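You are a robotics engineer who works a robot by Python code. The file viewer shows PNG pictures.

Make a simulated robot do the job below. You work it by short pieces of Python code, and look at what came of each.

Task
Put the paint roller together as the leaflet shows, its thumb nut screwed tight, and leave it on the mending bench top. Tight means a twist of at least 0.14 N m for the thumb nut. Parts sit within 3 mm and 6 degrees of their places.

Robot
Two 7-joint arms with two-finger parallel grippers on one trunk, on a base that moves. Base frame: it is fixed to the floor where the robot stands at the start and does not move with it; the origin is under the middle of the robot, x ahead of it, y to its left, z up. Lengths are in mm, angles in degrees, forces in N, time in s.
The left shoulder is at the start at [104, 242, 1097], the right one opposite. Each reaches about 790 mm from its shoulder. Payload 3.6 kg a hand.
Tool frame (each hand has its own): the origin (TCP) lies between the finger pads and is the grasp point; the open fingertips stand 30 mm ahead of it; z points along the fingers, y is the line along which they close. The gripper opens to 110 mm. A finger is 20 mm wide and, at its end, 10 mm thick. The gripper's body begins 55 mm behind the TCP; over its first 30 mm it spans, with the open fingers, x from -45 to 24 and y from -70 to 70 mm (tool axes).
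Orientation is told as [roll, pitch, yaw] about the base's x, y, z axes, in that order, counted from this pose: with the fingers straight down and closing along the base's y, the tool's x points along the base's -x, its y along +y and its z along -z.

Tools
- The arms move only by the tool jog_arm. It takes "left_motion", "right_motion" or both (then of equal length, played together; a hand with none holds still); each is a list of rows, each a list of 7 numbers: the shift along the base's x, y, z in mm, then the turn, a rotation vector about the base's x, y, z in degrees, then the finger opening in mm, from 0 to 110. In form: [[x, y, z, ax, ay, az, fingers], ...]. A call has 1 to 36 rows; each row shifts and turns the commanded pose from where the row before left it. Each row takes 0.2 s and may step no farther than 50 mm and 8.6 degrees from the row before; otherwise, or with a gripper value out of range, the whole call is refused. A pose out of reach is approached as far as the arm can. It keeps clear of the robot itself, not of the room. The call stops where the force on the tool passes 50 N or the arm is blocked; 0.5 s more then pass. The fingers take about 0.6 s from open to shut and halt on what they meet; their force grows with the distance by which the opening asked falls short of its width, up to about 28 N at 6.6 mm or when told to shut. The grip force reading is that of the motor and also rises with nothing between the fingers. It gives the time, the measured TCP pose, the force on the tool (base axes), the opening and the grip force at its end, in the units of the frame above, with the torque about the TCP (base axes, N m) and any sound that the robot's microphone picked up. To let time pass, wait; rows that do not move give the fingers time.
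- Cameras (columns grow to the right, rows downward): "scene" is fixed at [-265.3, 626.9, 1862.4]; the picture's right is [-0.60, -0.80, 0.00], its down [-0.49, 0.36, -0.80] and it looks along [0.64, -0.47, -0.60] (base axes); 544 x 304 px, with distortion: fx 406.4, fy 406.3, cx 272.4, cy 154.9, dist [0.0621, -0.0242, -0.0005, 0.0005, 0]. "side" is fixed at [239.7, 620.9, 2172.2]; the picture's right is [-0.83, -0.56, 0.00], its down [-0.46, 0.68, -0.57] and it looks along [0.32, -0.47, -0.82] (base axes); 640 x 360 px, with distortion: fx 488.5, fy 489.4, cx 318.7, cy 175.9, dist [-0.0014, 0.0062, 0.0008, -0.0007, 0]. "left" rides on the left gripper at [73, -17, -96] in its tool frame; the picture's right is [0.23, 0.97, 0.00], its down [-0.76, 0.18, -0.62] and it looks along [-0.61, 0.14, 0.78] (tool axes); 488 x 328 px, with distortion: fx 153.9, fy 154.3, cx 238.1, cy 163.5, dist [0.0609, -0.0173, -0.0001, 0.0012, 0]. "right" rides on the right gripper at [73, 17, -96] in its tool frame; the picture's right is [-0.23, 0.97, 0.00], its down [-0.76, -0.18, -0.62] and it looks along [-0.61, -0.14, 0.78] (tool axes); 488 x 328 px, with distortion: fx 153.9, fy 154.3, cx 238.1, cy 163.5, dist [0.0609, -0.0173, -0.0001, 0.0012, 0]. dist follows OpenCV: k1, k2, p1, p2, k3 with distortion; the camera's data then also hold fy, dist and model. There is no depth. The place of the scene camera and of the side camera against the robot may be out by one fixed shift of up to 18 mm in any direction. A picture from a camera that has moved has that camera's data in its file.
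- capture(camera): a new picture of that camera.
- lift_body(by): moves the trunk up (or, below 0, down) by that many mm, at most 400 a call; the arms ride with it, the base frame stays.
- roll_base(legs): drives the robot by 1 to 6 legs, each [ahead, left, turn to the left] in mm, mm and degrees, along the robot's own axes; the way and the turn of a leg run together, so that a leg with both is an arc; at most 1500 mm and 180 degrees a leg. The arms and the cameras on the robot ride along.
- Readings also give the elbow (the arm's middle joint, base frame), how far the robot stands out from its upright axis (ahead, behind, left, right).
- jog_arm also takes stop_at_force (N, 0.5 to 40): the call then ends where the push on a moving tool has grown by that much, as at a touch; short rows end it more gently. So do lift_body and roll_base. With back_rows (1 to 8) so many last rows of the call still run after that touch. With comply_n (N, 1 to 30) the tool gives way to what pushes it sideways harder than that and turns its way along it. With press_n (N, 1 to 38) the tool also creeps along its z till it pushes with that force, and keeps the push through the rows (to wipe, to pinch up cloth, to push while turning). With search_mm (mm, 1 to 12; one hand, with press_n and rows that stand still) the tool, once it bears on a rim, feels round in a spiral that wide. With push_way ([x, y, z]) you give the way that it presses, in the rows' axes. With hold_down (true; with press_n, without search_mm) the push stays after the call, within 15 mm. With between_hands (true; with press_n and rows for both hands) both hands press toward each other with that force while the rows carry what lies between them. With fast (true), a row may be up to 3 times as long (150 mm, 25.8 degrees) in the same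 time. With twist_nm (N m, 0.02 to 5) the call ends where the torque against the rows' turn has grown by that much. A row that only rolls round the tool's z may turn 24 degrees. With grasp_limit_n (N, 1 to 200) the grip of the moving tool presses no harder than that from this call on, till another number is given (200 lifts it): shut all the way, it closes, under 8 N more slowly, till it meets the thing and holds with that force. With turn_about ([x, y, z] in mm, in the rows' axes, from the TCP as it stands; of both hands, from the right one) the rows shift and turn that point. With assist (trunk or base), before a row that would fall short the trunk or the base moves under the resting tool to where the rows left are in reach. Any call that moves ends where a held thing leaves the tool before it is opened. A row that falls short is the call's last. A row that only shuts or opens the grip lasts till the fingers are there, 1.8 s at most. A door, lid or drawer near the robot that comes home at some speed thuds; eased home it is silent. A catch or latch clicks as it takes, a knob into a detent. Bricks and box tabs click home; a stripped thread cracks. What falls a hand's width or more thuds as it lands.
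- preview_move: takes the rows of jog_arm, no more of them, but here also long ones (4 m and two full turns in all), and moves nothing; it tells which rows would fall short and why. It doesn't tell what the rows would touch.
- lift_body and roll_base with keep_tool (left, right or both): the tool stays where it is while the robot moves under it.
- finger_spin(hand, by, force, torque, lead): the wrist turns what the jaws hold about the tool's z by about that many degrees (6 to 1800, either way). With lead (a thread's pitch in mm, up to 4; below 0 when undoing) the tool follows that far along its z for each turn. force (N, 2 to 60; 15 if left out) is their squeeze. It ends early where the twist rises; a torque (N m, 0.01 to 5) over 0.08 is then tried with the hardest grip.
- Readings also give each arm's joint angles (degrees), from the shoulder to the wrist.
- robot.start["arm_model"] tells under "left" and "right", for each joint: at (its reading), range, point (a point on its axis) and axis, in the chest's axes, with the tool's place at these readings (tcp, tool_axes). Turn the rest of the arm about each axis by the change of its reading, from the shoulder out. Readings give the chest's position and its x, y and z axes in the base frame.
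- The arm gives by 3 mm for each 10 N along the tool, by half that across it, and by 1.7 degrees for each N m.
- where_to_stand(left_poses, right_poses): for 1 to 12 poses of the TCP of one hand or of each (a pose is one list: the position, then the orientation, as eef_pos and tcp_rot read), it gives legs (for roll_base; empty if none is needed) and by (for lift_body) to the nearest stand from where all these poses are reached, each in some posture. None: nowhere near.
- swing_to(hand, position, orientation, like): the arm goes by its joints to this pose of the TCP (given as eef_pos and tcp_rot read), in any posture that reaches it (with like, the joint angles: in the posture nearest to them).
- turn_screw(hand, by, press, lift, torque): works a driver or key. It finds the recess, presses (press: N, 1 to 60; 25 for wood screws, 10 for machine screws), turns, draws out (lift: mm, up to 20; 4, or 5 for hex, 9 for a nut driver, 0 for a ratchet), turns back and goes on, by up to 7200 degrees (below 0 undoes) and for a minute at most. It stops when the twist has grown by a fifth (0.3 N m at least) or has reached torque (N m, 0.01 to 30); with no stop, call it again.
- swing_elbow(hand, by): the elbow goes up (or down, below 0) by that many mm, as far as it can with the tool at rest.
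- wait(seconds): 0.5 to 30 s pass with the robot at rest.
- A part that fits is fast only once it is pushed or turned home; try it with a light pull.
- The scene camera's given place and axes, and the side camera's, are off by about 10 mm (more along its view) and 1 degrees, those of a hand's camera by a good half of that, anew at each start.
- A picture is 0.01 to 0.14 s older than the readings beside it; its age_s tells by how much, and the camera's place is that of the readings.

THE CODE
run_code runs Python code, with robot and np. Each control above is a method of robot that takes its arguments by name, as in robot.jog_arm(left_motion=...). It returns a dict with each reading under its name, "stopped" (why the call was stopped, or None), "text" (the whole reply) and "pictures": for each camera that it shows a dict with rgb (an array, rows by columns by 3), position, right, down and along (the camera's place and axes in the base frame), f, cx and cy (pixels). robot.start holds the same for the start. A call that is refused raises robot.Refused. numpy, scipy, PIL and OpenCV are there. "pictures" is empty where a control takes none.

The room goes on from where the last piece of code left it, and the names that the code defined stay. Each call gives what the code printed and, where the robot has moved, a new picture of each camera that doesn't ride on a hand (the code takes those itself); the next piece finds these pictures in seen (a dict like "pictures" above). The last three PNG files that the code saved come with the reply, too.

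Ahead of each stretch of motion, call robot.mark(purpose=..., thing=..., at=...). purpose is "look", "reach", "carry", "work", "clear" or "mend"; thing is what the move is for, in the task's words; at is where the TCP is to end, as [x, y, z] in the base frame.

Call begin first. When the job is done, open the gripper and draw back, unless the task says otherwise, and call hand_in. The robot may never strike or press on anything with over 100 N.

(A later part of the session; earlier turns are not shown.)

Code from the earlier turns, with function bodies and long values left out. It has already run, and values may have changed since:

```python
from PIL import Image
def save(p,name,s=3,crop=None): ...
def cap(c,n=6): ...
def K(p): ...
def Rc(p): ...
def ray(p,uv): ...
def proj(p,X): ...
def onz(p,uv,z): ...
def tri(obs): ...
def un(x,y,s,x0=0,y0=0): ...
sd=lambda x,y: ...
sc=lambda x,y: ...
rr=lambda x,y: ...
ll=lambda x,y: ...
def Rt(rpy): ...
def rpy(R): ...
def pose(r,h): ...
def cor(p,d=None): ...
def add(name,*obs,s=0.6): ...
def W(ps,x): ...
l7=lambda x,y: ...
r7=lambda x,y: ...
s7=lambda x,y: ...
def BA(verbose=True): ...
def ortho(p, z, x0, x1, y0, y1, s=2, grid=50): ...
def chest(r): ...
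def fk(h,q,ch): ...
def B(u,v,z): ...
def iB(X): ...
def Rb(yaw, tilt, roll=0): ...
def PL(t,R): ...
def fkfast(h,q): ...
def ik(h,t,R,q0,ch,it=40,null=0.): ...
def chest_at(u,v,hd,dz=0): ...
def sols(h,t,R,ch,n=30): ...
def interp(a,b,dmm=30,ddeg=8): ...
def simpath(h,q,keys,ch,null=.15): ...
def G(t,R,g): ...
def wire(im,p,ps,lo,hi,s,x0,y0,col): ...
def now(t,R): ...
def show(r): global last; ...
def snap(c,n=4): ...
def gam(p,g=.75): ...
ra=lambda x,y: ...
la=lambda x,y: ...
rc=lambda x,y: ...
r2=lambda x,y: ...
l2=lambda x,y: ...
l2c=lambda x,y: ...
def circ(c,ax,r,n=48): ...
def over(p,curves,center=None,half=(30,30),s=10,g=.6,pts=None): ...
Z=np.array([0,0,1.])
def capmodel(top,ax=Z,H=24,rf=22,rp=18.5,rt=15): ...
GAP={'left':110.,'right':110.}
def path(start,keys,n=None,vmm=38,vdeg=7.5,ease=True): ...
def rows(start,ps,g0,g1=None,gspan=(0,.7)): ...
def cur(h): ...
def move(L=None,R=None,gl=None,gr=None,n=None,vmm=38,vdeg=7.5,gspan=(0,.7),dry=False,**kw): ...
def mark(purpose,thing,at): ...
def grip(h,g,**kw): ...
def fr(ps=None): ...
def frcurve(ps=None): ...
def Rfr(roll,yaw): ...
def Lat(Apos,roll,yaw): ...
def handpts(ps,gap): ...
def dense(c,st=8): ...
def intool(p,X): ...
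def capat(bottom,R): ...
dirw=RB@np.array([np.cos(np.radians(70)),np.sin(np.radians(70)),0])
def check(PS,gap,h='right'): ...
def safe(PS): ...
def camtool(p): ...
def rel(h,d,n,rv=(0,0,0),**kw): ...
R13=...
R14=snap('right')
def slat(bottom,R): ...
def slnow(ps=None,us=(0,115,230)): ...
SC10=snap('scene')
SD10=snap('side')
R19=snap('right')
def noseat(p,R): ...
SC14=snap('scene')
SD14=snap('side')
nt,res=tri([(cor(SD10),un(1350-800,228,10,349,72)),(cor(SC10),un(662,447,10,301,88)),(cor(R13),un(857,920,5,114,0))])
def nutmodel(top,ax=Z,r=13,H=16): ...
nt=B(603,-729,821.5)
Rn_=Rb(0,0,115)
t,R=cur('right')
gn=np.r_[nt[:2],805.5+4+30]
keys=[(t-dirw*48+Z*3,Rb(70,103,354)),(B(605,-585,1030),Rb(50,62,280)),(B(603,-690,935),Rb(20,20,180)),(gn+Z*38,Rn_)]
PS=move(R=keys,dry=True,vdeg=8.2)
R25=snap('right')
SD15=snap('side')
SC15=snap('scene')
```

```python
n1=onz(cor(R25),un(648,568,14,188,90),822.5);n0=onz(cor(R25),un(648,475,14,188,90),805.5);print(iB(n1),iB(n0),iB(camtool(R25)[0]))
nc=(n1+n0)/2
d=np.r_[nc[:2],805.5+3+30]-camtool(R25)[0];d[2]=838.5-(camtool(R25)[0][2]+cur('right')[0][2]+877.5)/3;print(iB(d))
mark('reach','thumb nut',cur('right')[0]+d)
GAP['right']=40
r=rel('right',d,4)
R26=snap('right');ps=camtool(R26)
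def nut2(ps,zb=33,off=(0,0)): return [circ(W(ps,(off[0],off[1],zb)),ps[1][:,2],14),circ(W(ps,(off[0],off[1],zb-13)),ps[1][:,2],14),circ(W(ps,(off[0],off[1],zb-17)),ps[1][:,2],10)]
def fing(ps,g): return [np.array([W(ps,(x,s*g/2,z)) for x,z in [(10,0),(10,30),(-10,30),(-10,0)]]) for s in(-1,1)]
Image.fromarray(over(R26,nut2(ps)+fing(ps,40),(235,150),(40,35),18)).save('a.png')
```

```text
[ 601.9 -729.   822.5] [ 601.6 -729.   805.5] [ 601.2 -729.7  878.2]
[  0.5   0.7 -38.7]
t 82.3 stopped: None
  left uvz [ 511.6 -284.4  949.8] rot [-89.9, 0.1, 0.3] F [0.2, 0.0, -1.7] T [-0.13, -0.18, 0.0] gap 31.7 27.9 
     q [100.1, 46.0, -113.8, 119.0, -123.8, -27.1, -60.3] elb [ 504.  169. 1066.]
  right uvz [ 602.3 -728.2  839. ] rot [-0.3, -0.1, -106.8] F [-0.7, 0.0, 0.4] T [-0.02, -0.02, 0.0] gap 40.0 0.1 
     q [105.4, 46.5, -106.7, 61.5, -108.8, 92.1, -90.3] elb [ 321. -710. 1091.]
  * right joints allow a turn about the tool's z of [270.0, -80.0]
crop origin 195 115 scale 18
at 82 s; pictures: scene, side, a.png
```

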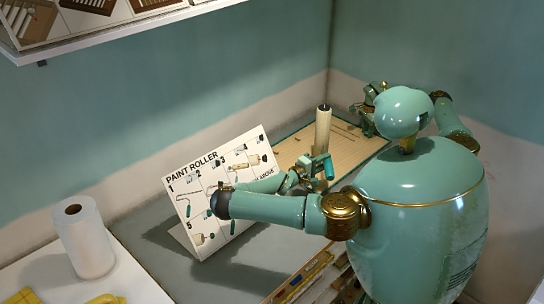

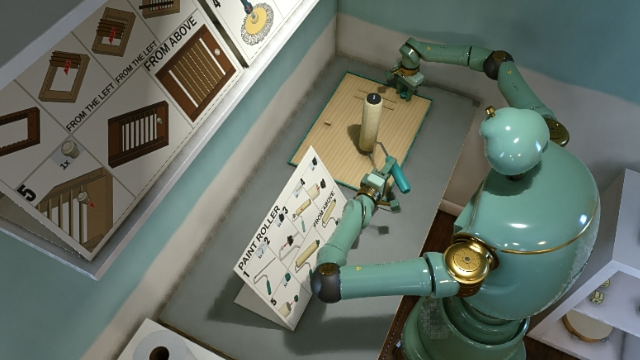

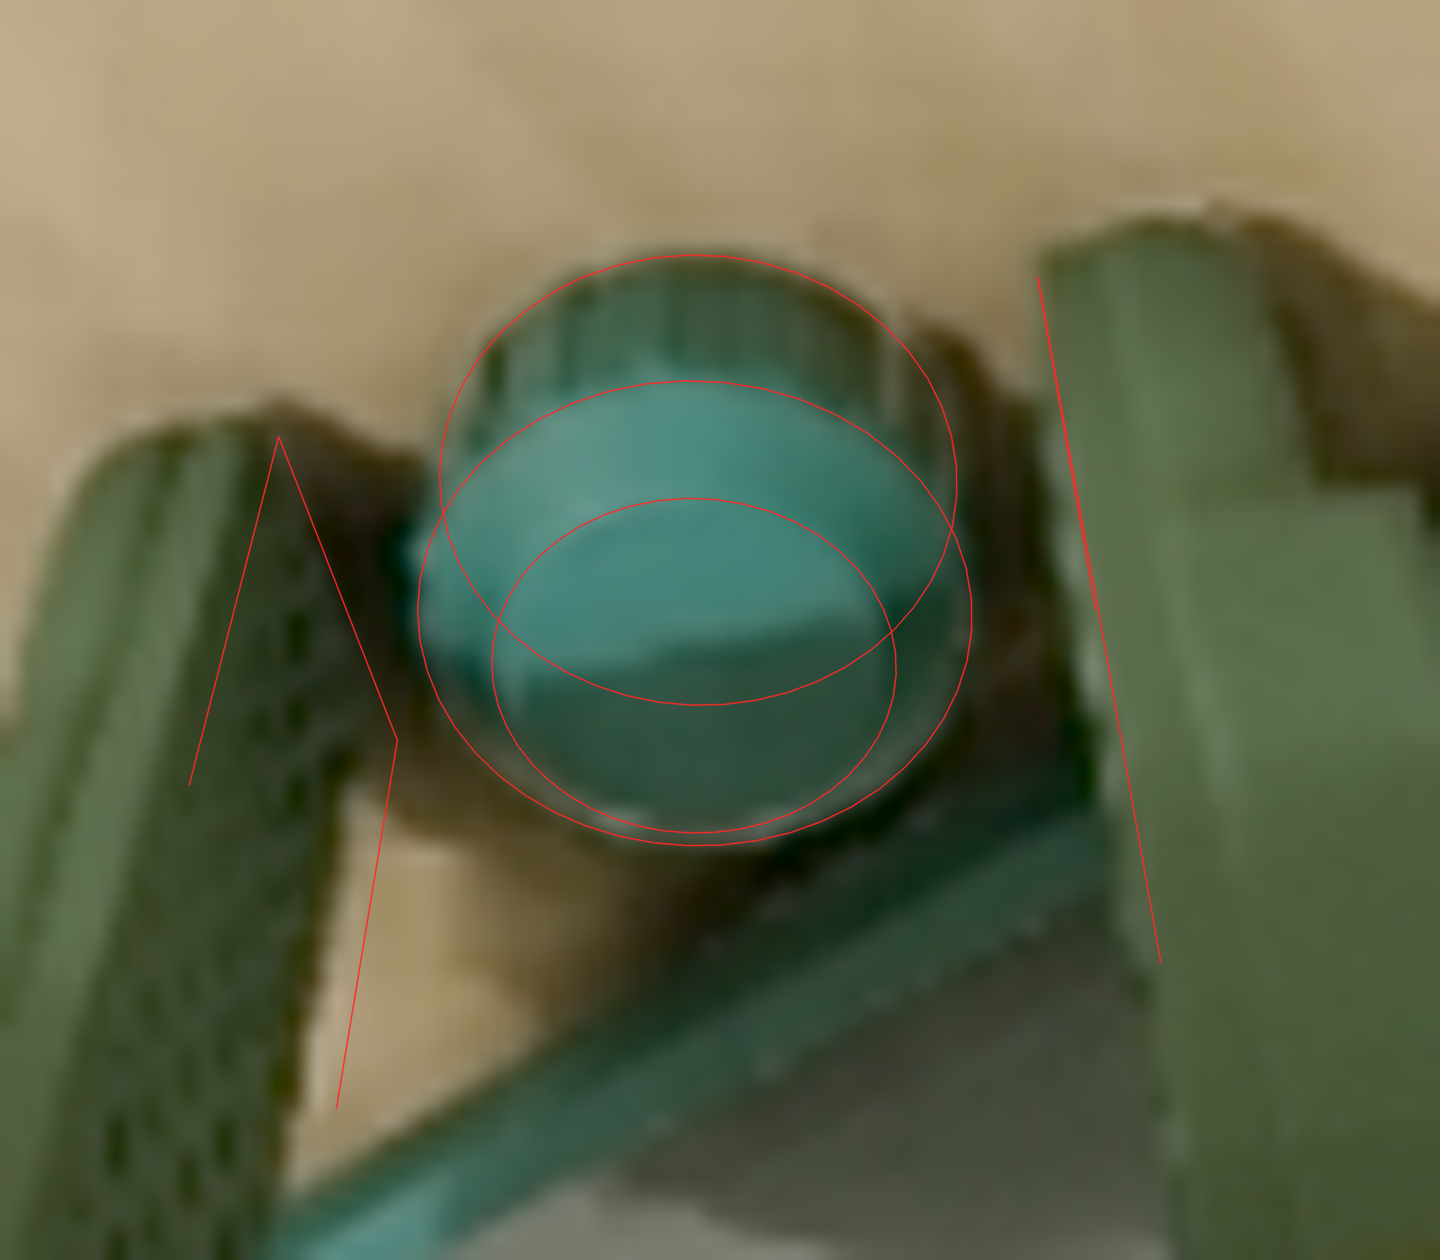

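```python
grip('right',0)
R27=snap('right')
t,R=cur('right')
cd=B(np.cos(np.radians(65)),np.sin(np.radians(65)),0)
T1=B(629.8,-425.3,1084)
keys=[(t+B(0,6,70),Rn_),(B(606,-620,1070),Rn_),(B(612,-520,1135),Rn_),(T1-cd*22+Z*(14+33),Rn_)]
PS=move(R=keys,dry=True);check(PS,28)
if safe(PS) and 22<last['right_finger_gap']<31:
    mark('carry','thumb nut',T1+Z*33)
    move(R=keys)
    R28=snap('right');L21=snap('left');SC16=snap('scene');SD16=snap('side')
    ps=camtool(R28);ax=[np.array([T1-Z*14,T1]),circ(T1-Z*14,Z,22.5)]
    Image.fromarray(over(R28,nut2(ps)+ax,(235,135),(45,40),14)).save('a.png')
    Image.fromarray(over(L21,nut2(ps)+ax,T1+Z*10-cd*10,(30,25),22,g=.5)).save('b.png')
    Image.fromarray(np.hstack([over(p,nut2(ps)+ax,T1,(18,18),20) for p in(SC16,SD16)])).save('c.png')
```

```text
t 83.0 stopped: None
  left uvz [ 511.6 -284.4  949.8] rot [-89.9, 0.1, 0.3] F [0.0, -0.1, -1.0] T [-0.12, -0.18, 0.02] gap 31.7 27.7 
     q [100.0, 45.9, -113.8, 119.0, -123.8, -27.1, -60.3] elb [ 505.  169. 1063.]
  right uvz [ 600.6 -728.2  838.1] rot [0.3, -0.2, -106.7] F [-0.3, 0.8, -1.2] T [-0.03, -0.01, 0.03] gap 26.4 27.7 
     q [105.5, 46.9, -106.7, 62.4, -109.2, 91.5, -89.5] elb [ 318. -709. 1091.]
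  * right joints allow a turn about the tool's z of [270.0, -80.0]
14 rows; every row is in reach
[ 601. -728.  858.] hand-frame 208 arm-frame 254 low 828 vmin -772 [ 108.   48. -107.   64. -110.   94.  -90.] [ 316. -713. 1100.]
[ 601. -724.  894.] hand-frame 205 arm-frame 251 low 864 vmin -768 [ 113.   48. -108.   65. -110.   99.  -92.] [ 313. -714. 1118.]
[ 601. -718.  928.] hand-frame 198 arm-frame 245 low 898 vmin -762 [ 117.   48. -109.   66. -111.  103.  -93.] [ 312. -712. 1134.]
[ 601. -704.  961.] hand-frame 185 arm-frame 232 low 931 vmin -749 [ 121.   47. -109.   67. -111.  108.  -93.] [ 312. -709. 1151.]
[ 602. -685.  993.] hand-frame 166 arm-frame 213 low 963 vmin -729 [ 125.   45. -109.   68. -111.  112.  -92.] [ 314. -703. 1168.]
[ 604. -662. 1024.] hand-frame 150 arm-frame 195 low 994 vmin -707 [ 128.   43. -109.   69. -111.  116.  -92.] [ 317. -694. 1184.]
[ 605. -638. 1052.] hand-frame 134 arm-frame 179 low 1022 vmin -682 [ 131.   40. -109.   69. -111.  119.  -91.] [ 322. -684. 1200.]
[ 606. -613. 1076.] hand-frame 125 arm-frame 167 low 1046 vmin -658 [ 134.   38. -109.   69. -111.  122.  -90.] [ 328. -671. 1214.]
[ 608. -586. 1103.] hand-frame 125 arm-frame 158 low 1073 vmin -630 [ 136.   34. -108.   68. -110.  125.  -89.] [ 334. -656. 1229.]
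[ 609. -554. 1125.] hand-frame 113 arm-frame 152 low 1095 vmin -599 [ 138.   30. -108.   66. -109.  128.  -88.] [ 342. -637. 1242.]
[ 612. -522. 1135.] hand-frame 84 arm-frame 141 low 1105 vmin -566 [ 138.   26. -106.   65. -108.  129.  -85.] [ 350. -620. 1249.]
[ 615. -488. 1135.] hand-frame 55 arm-frame 126 low 1105 vmin -532 [ 137.   23. -104.   65. -108.  128.  -81.] [ 361. -604. 1250.]
[ 619. -460. 1133.] hand-frame 37 arm-frame 117 low 1103 vmin -504 [ 136.   20. -103.   65. -108.  128.  -78.] [ 370. -589. 1249.]
[ 621. -445. 1131.] hand-frame 28 arm-frame 113 low 1101 vmin -489 [ 136.   18. -102.   64. -107.  128.  -76.] [ 375. -581. 1248.]
t 86.2 stopped: None
  left uvz [ 511.6 -284.7  949.7] rot [-89.9, 0.1, 0.3] F [0.9, 0.5, -1.3] T [-0.16, -0.17, 0.01] gap 31.7 27.7 
     q [100.0, 45.9, -113.8, 119.0, -123.8, -27.2, -60.3] elb [ 504.  163. 1064.]
  right uvz [ 621.4 -445.6 1131.2] rot [-0.1, 0.3, -106.9] F [-0.6, 0.0, 0.1] T [0.01, 0.03, 0.01] gap 26.4 27.7 
     q [136.1, 17.9, -102.4, 63.9, -106.5, 126.9, -76.1] elb [ 374. -579. 1251.]
  * right joints allow a turn about the tool's z of [270.0, -90.0]
  miss right [ 0.9 -0.3  0.2] deg 0.4
crop origin 190 95 scale 14
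crop origin 113 134 scale 22
crop origin 306 86 scale 20
crop origin 356 77 scale 20
at 86 s; pictures: scene, side, a.png, b.png, c.png
```

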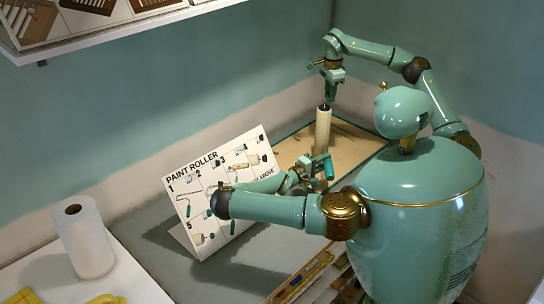

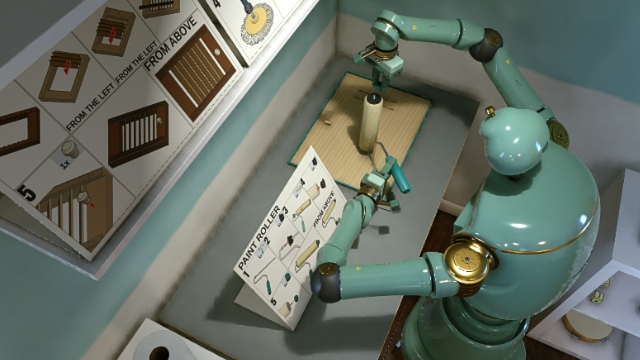

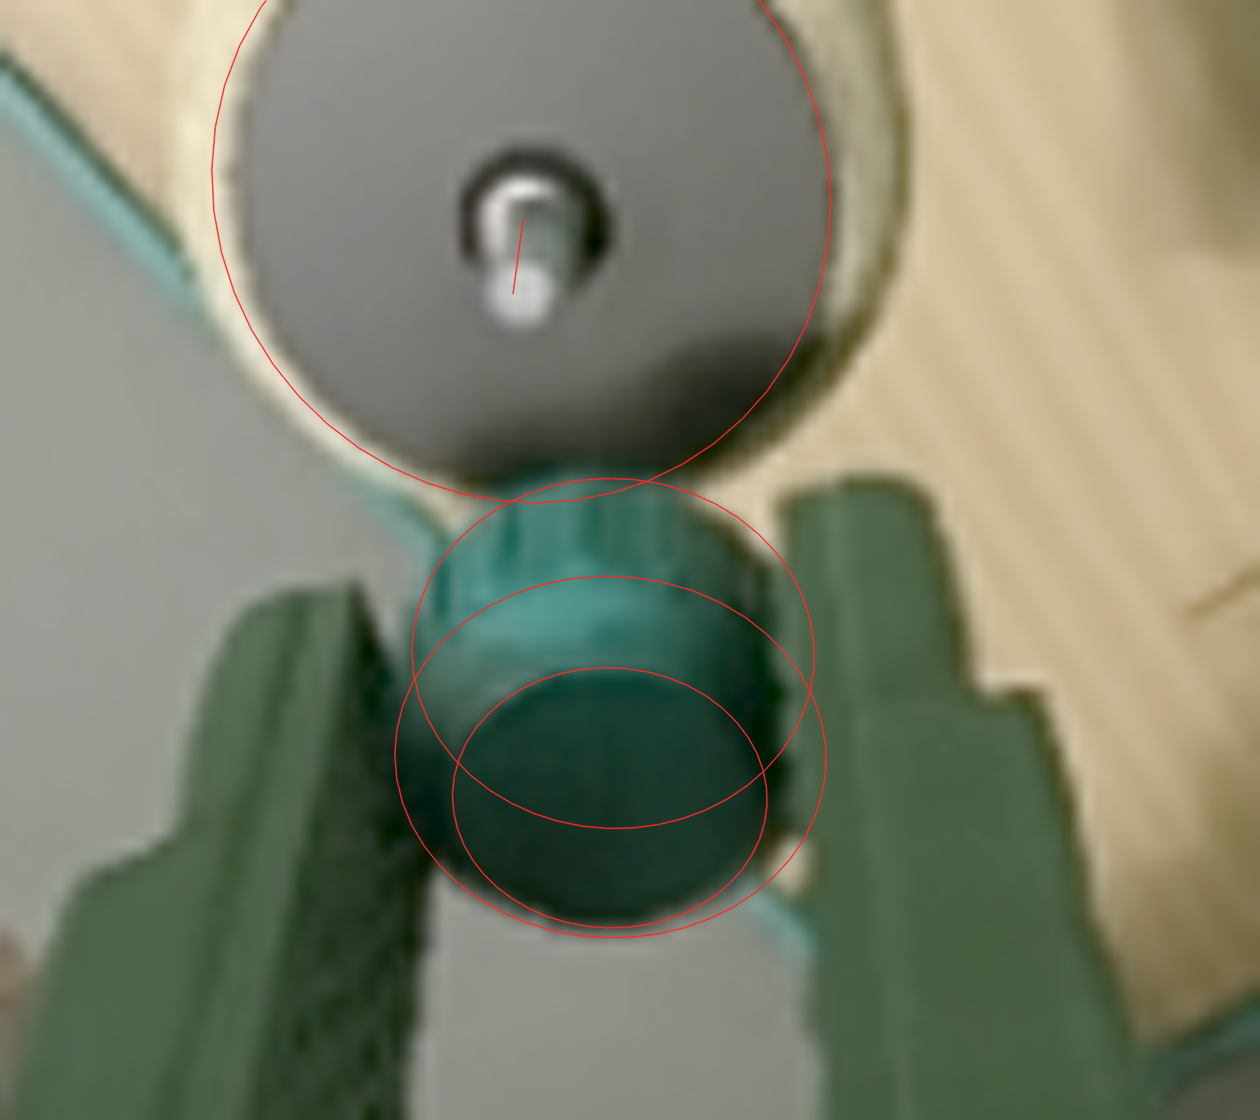

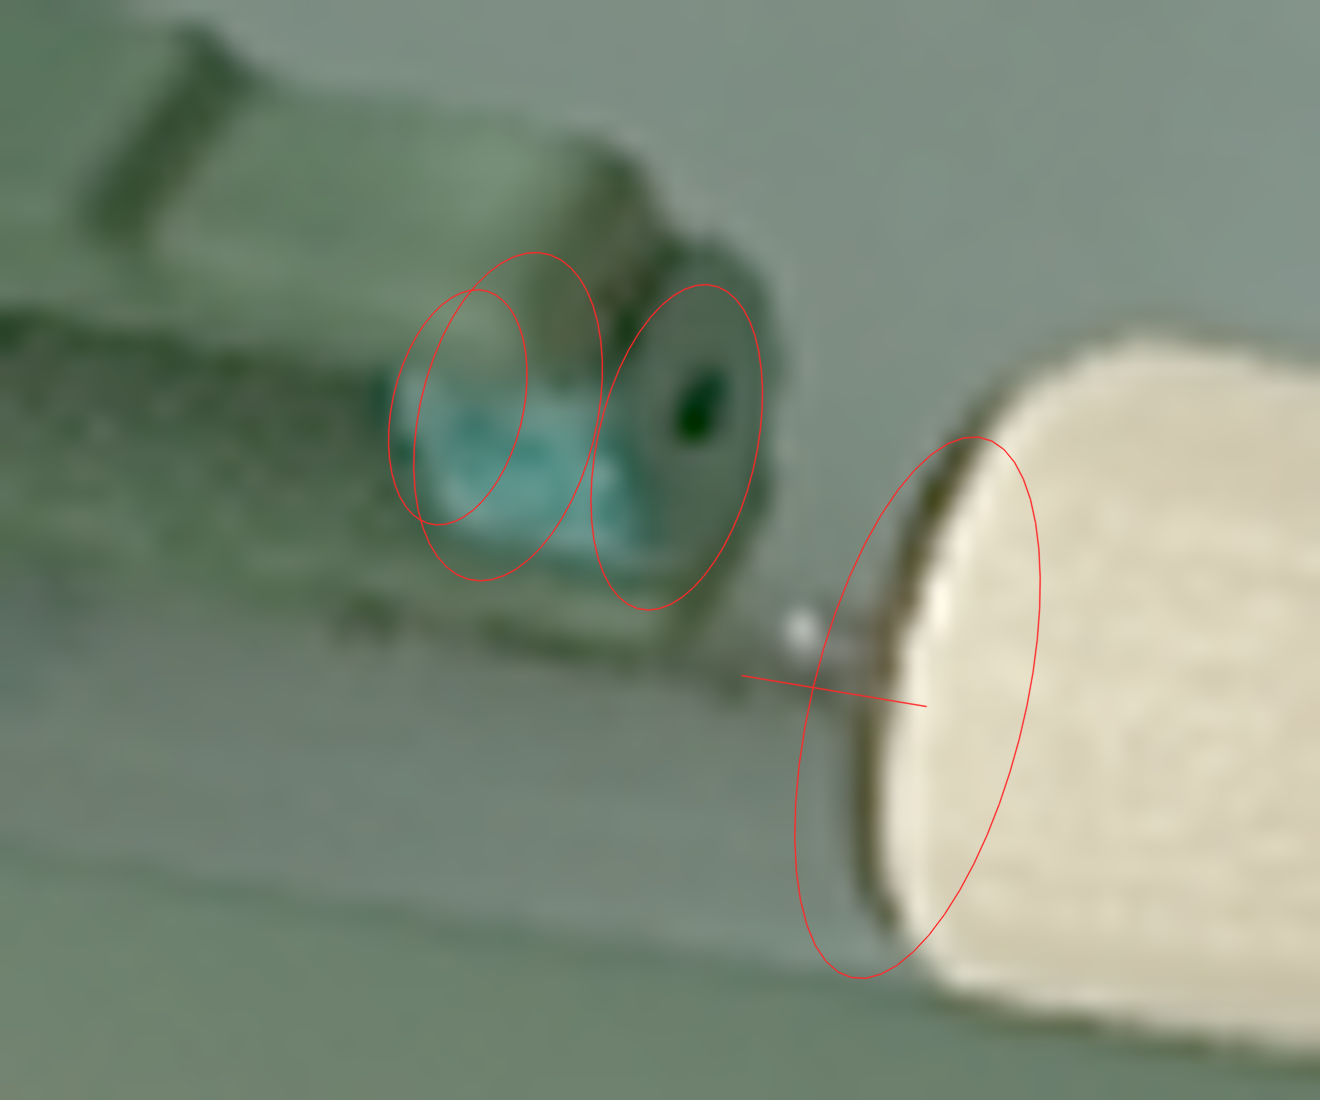

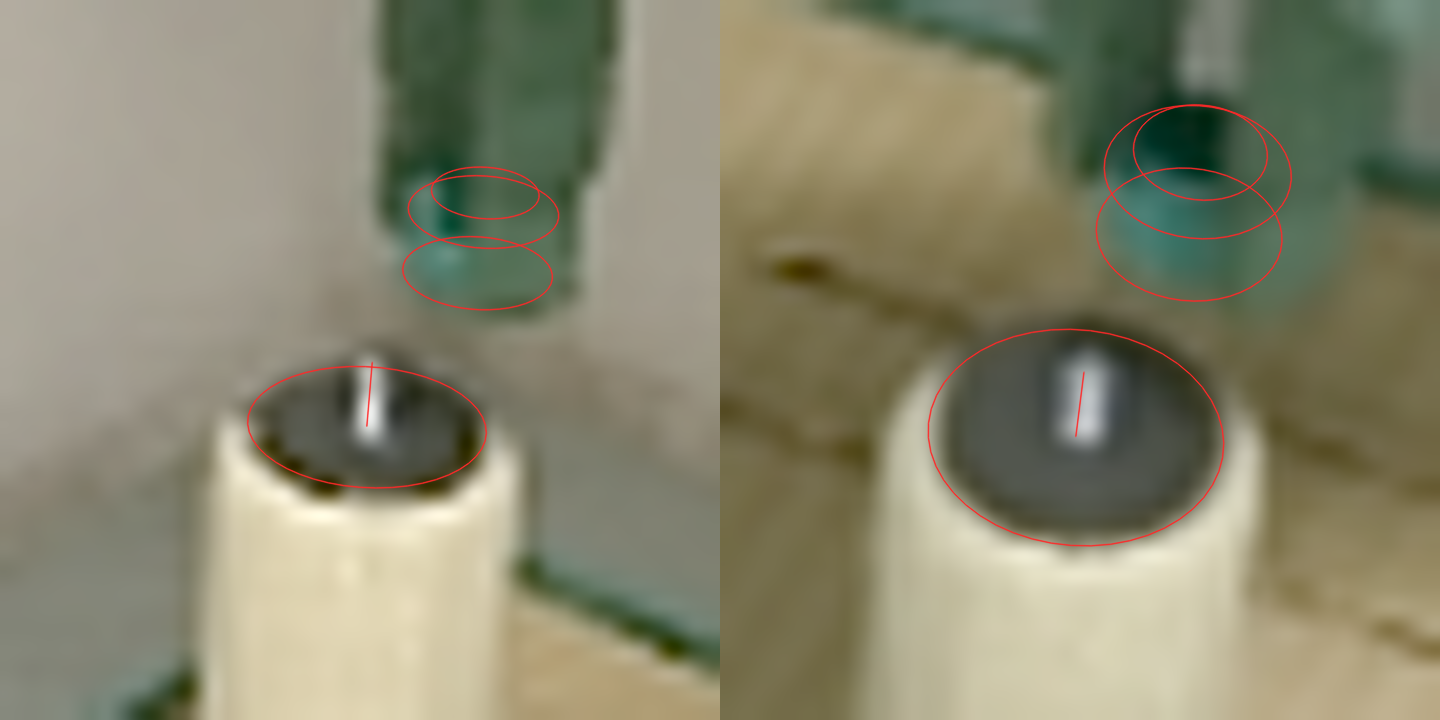

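```python
N,r1=tri([(cor(R28),un(602,650,14,190,95)),(cor(L21),un(702,407,22,113,134))])
Tt,r2_=tri([(cor(R28),un(522,293,14,190,95)),(cor(L21),un(788,628,22,113,134))])
print(iB(N),r1,iB(Tt),r2_,iB(Tt-N))
d=Tt-N+Z*5
mark('carry','thumb nut',cur('right')[0]+Tt-N)
rel('right',d,3)
R29=snap('right');L22=snap('left');SC17=snap('scene');SD17=snap('side')
ps=camtool(R29);print(iB(ps[0]))
Image.fromarray(over(R29,nut2(ps)+ax,(235,135),(45,40),14)).save('a.png')
Image.fromarray(over(L22,[],T1+Z*5,(24,20),26,g=.5)).save('b.png')
```

```text
[ 619.9 -446.3 1095.4] [1.6, 1.6] [ 627.8 -427.4 1080.9] [1.7, 1.7] [  8.   19.  -14.5]
t 87.2 stopped: None
  left uvz [ 511.6 -284.6  949.7] rot [-89.9, 0.1, 0.3] F [0.3, -0.4, -1.2] T [-0.12, -0.15, -0.02] gap 31.7 28.0 
     q [100.0, 45.9, -113.8, 118.9, -123.8, -27.2, -60.3] elb [ 504.  163. 1064.]
  right uvz [ 629.7 -426.7 1120.8] rot [-0.1, 0.3, -106.9] F [0.5, 0.2, -0.5] T [-0.02, 0.0, -0.03] gap 26.4 28.3 
     q [134.4, 15.2, -101.7, 62.3, -106.3, 125.6, -74.2] elb [ 385. -567. 1242.]
  * right joints allow a turn about the tool's z of [270.0, -100.0]
[ 629.9 -427.6 1122.3]
crop origin 190 95 scale 14
crop origin 119 144 scale 26
at 87 s; pictures: scene, side, a.png, b.png
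```

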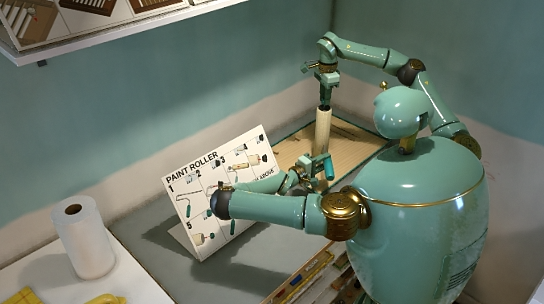

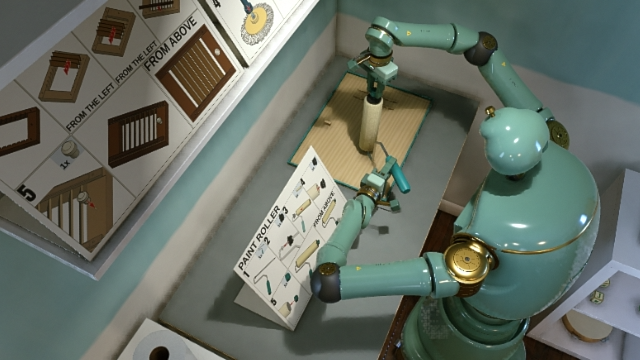

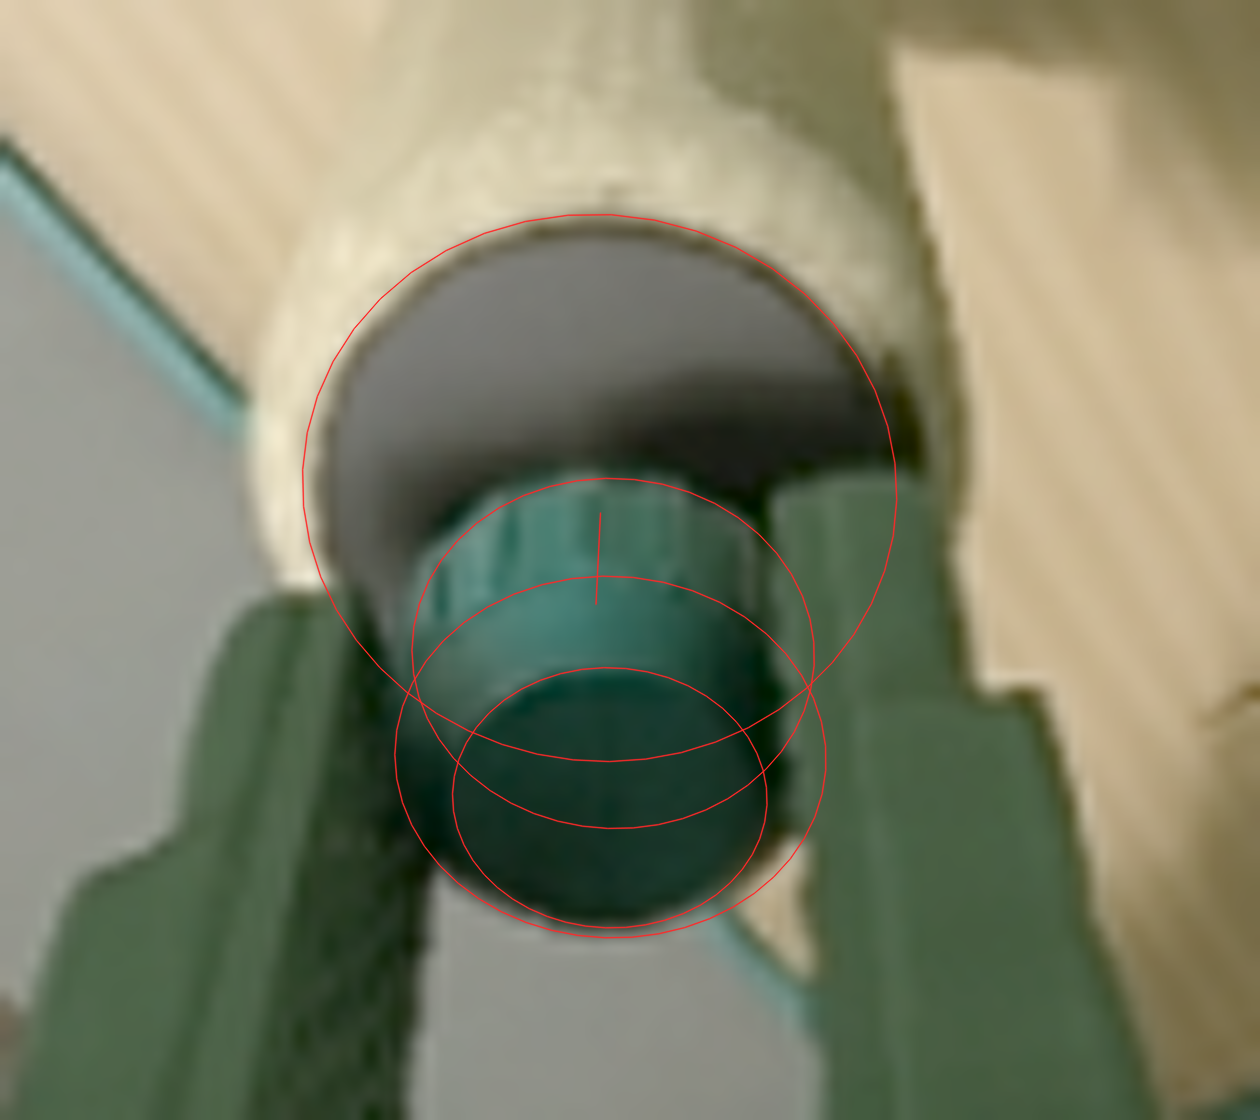

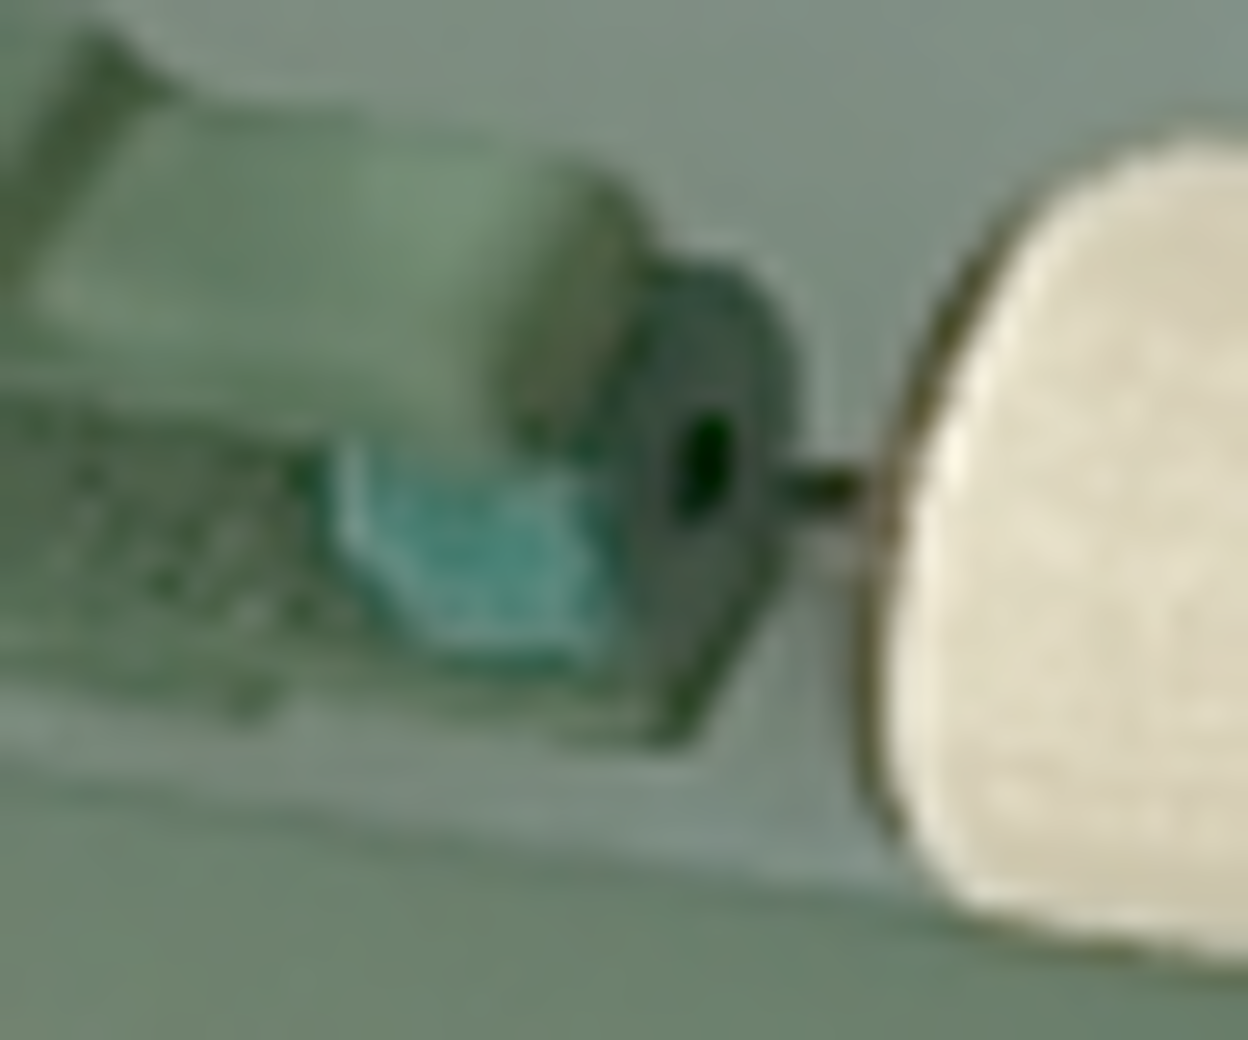

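```python
d=B(0.7,1.15,0)
mark('carry','thumb nut',cur('right')[0]+d-Z*7)
r=robot.jog_arm(right_motion=[[float(d[0]),float(d[1]),-1.2,0,0,0,0]]+[[0,0,-1.2,0,0,0,0]]*11,stop_at_force=3);show(r)
R30=snap('right');L23=snap('left')
ps=camtool(R30);print(iB(ps[0]))
Image.fromarray(over(R30,nut2(ps)+ax,(235,135),(45,40),14)).save('a.png')
Image.fromarray(over(L23,[],T1+Z*5,(24,20),26,g=.5)).save('b.png')
```

```text
t 90.4 stopped: stopped in row 12 (right hand): the force on the tool changed by as much as was asked; the commanded pose now lies on the row's line, as far along as the tool got
  left uvz [ 511.6 -284.3  949.7] rot [-90.0, 0.2, 0.4] F [-0.7, 0.1, -1.9] T [-0.22, -0.13, 0.04] gap 31.7 28.1 
     q [100.0, 45.9, -113.7, 118.9, -123.8, -27.2, -60.3] elb [ 505.  168. 1063.]
  right uvz [ 629.9 -426.1 1107.8] rot [0.0, 0.0, -106.7] F [0.5, -1.0, 2.0] T [-0.12, -0.11, 0.01] gap 26.4 28.1 
     q [133.0, 15.9, -101.1, 64.5, -106.6, 123.7, -71.6] elb [ 386. -569. 1237.]
  * right joints allow a turn about the tool's z of [270.0, -100.0]
  * stopped in row 12 (right hand) the force on the tool changed by as much as was asked; the commanded pose now lies on the row's line, as far along as the tool got
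[ 629.8 -427.  1108.3]
crop origin 190 95 scale 14
crop origin 119 143 scale 26
at 90 s; pictures: scene, side, a.png, b.png
```

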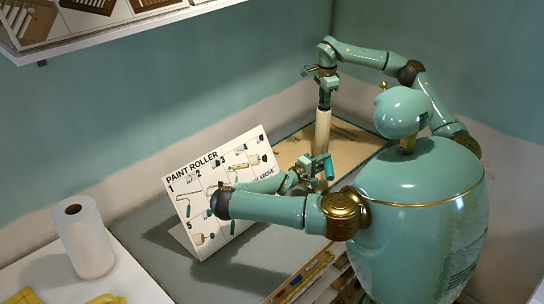

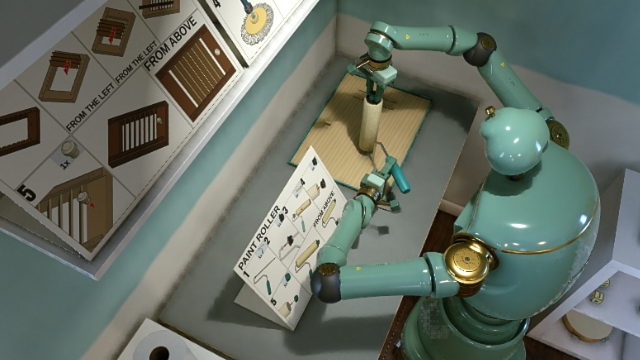

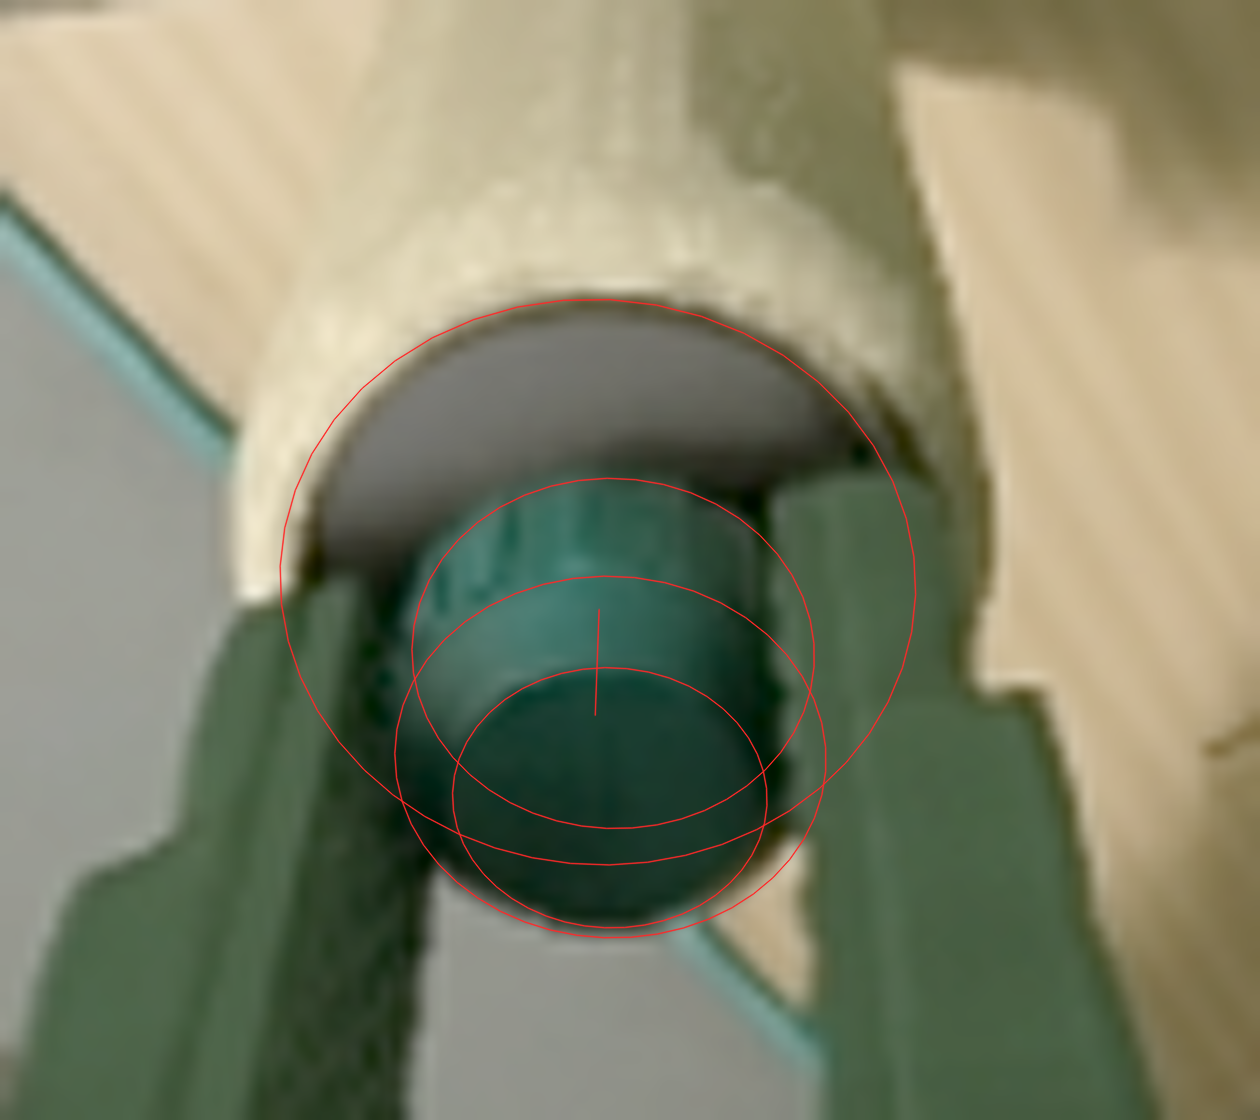

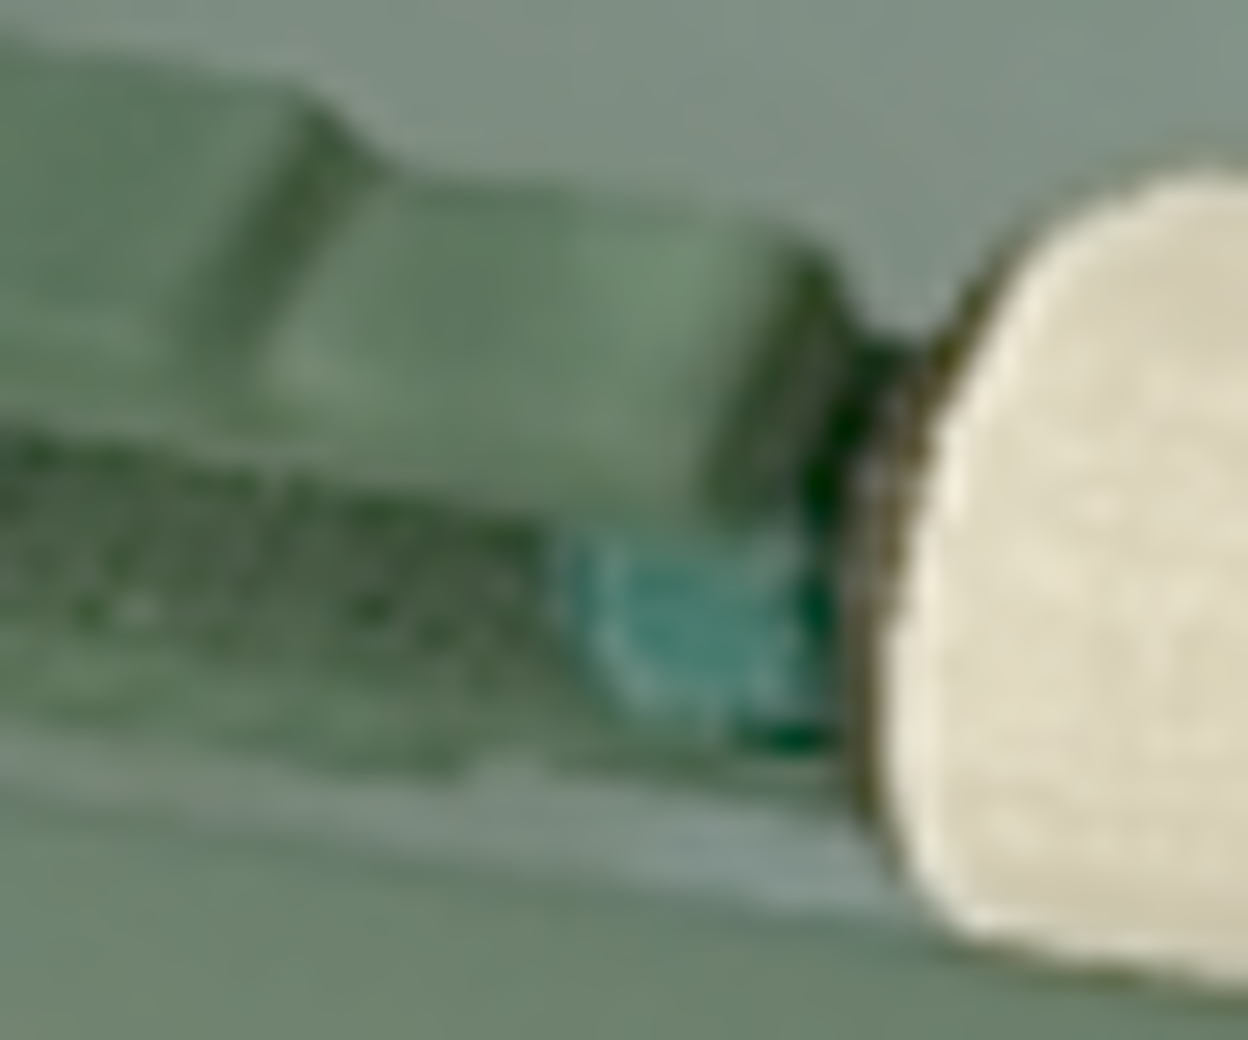

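```python
z0=cur('right')[0][2]
mark('work','thumb nut',cur('right')[0]-Z*5)
rws=[[0,0,0,0,0,-a,0] for a in [10,18]+[23]*9+[12]]
print(robot.preview_move(right_motion=rws)['text'])
r=robot.jog_arm(right_motion=rws,press_n=3,twist_nm=0.12);show(r)
R31=snap('right');L24=snap('left')
ps=camtool(R31);print(iB(ps[0]))
Image.fromarray(over(R31,nut2(ps)+ax,(235,135),(45,40),14)).save('a.png')
Image.fromarray(over(L24,[],(143,163),(24,20),26,g=.5)).save('b.png')
```

```text
every row is in reach
t 93.3 stopped: None
  left uvz [ 511.8 -284.3  950. ] rot [-90.1, 0.3, 0.5] F [0.9, 0.0, -0.1] T [-0.14, -0.09, 0.14] gap 31.7 27.8 
     q [99.8, 46.1, -113.5, 119.0, -123.6, -27.0, -60.5] elb [ 505.  170. 1064.]
  right uvz [ 630.1 -424.9 1106.8] rot [-0.5, 0.2, 6.1] F [-0.5, -0.9, 1.0] T [-0.16, -0.15, 0.01] gap 26.4 27.9 
     q [122.8, 15.8, -81.9, 64.2, -134.6, 142.2, 166.3] elb [ 405. -574. 1196.]
  * right joints allow a turn about the tool's z of [20.0, -340.0]
[ 632.8 -425.8 1107.6]
crop origin 190 95 scale 14
crop origin 119 143 scale 26
at 93 s; pictures: scene, side, a.png, b.png
```

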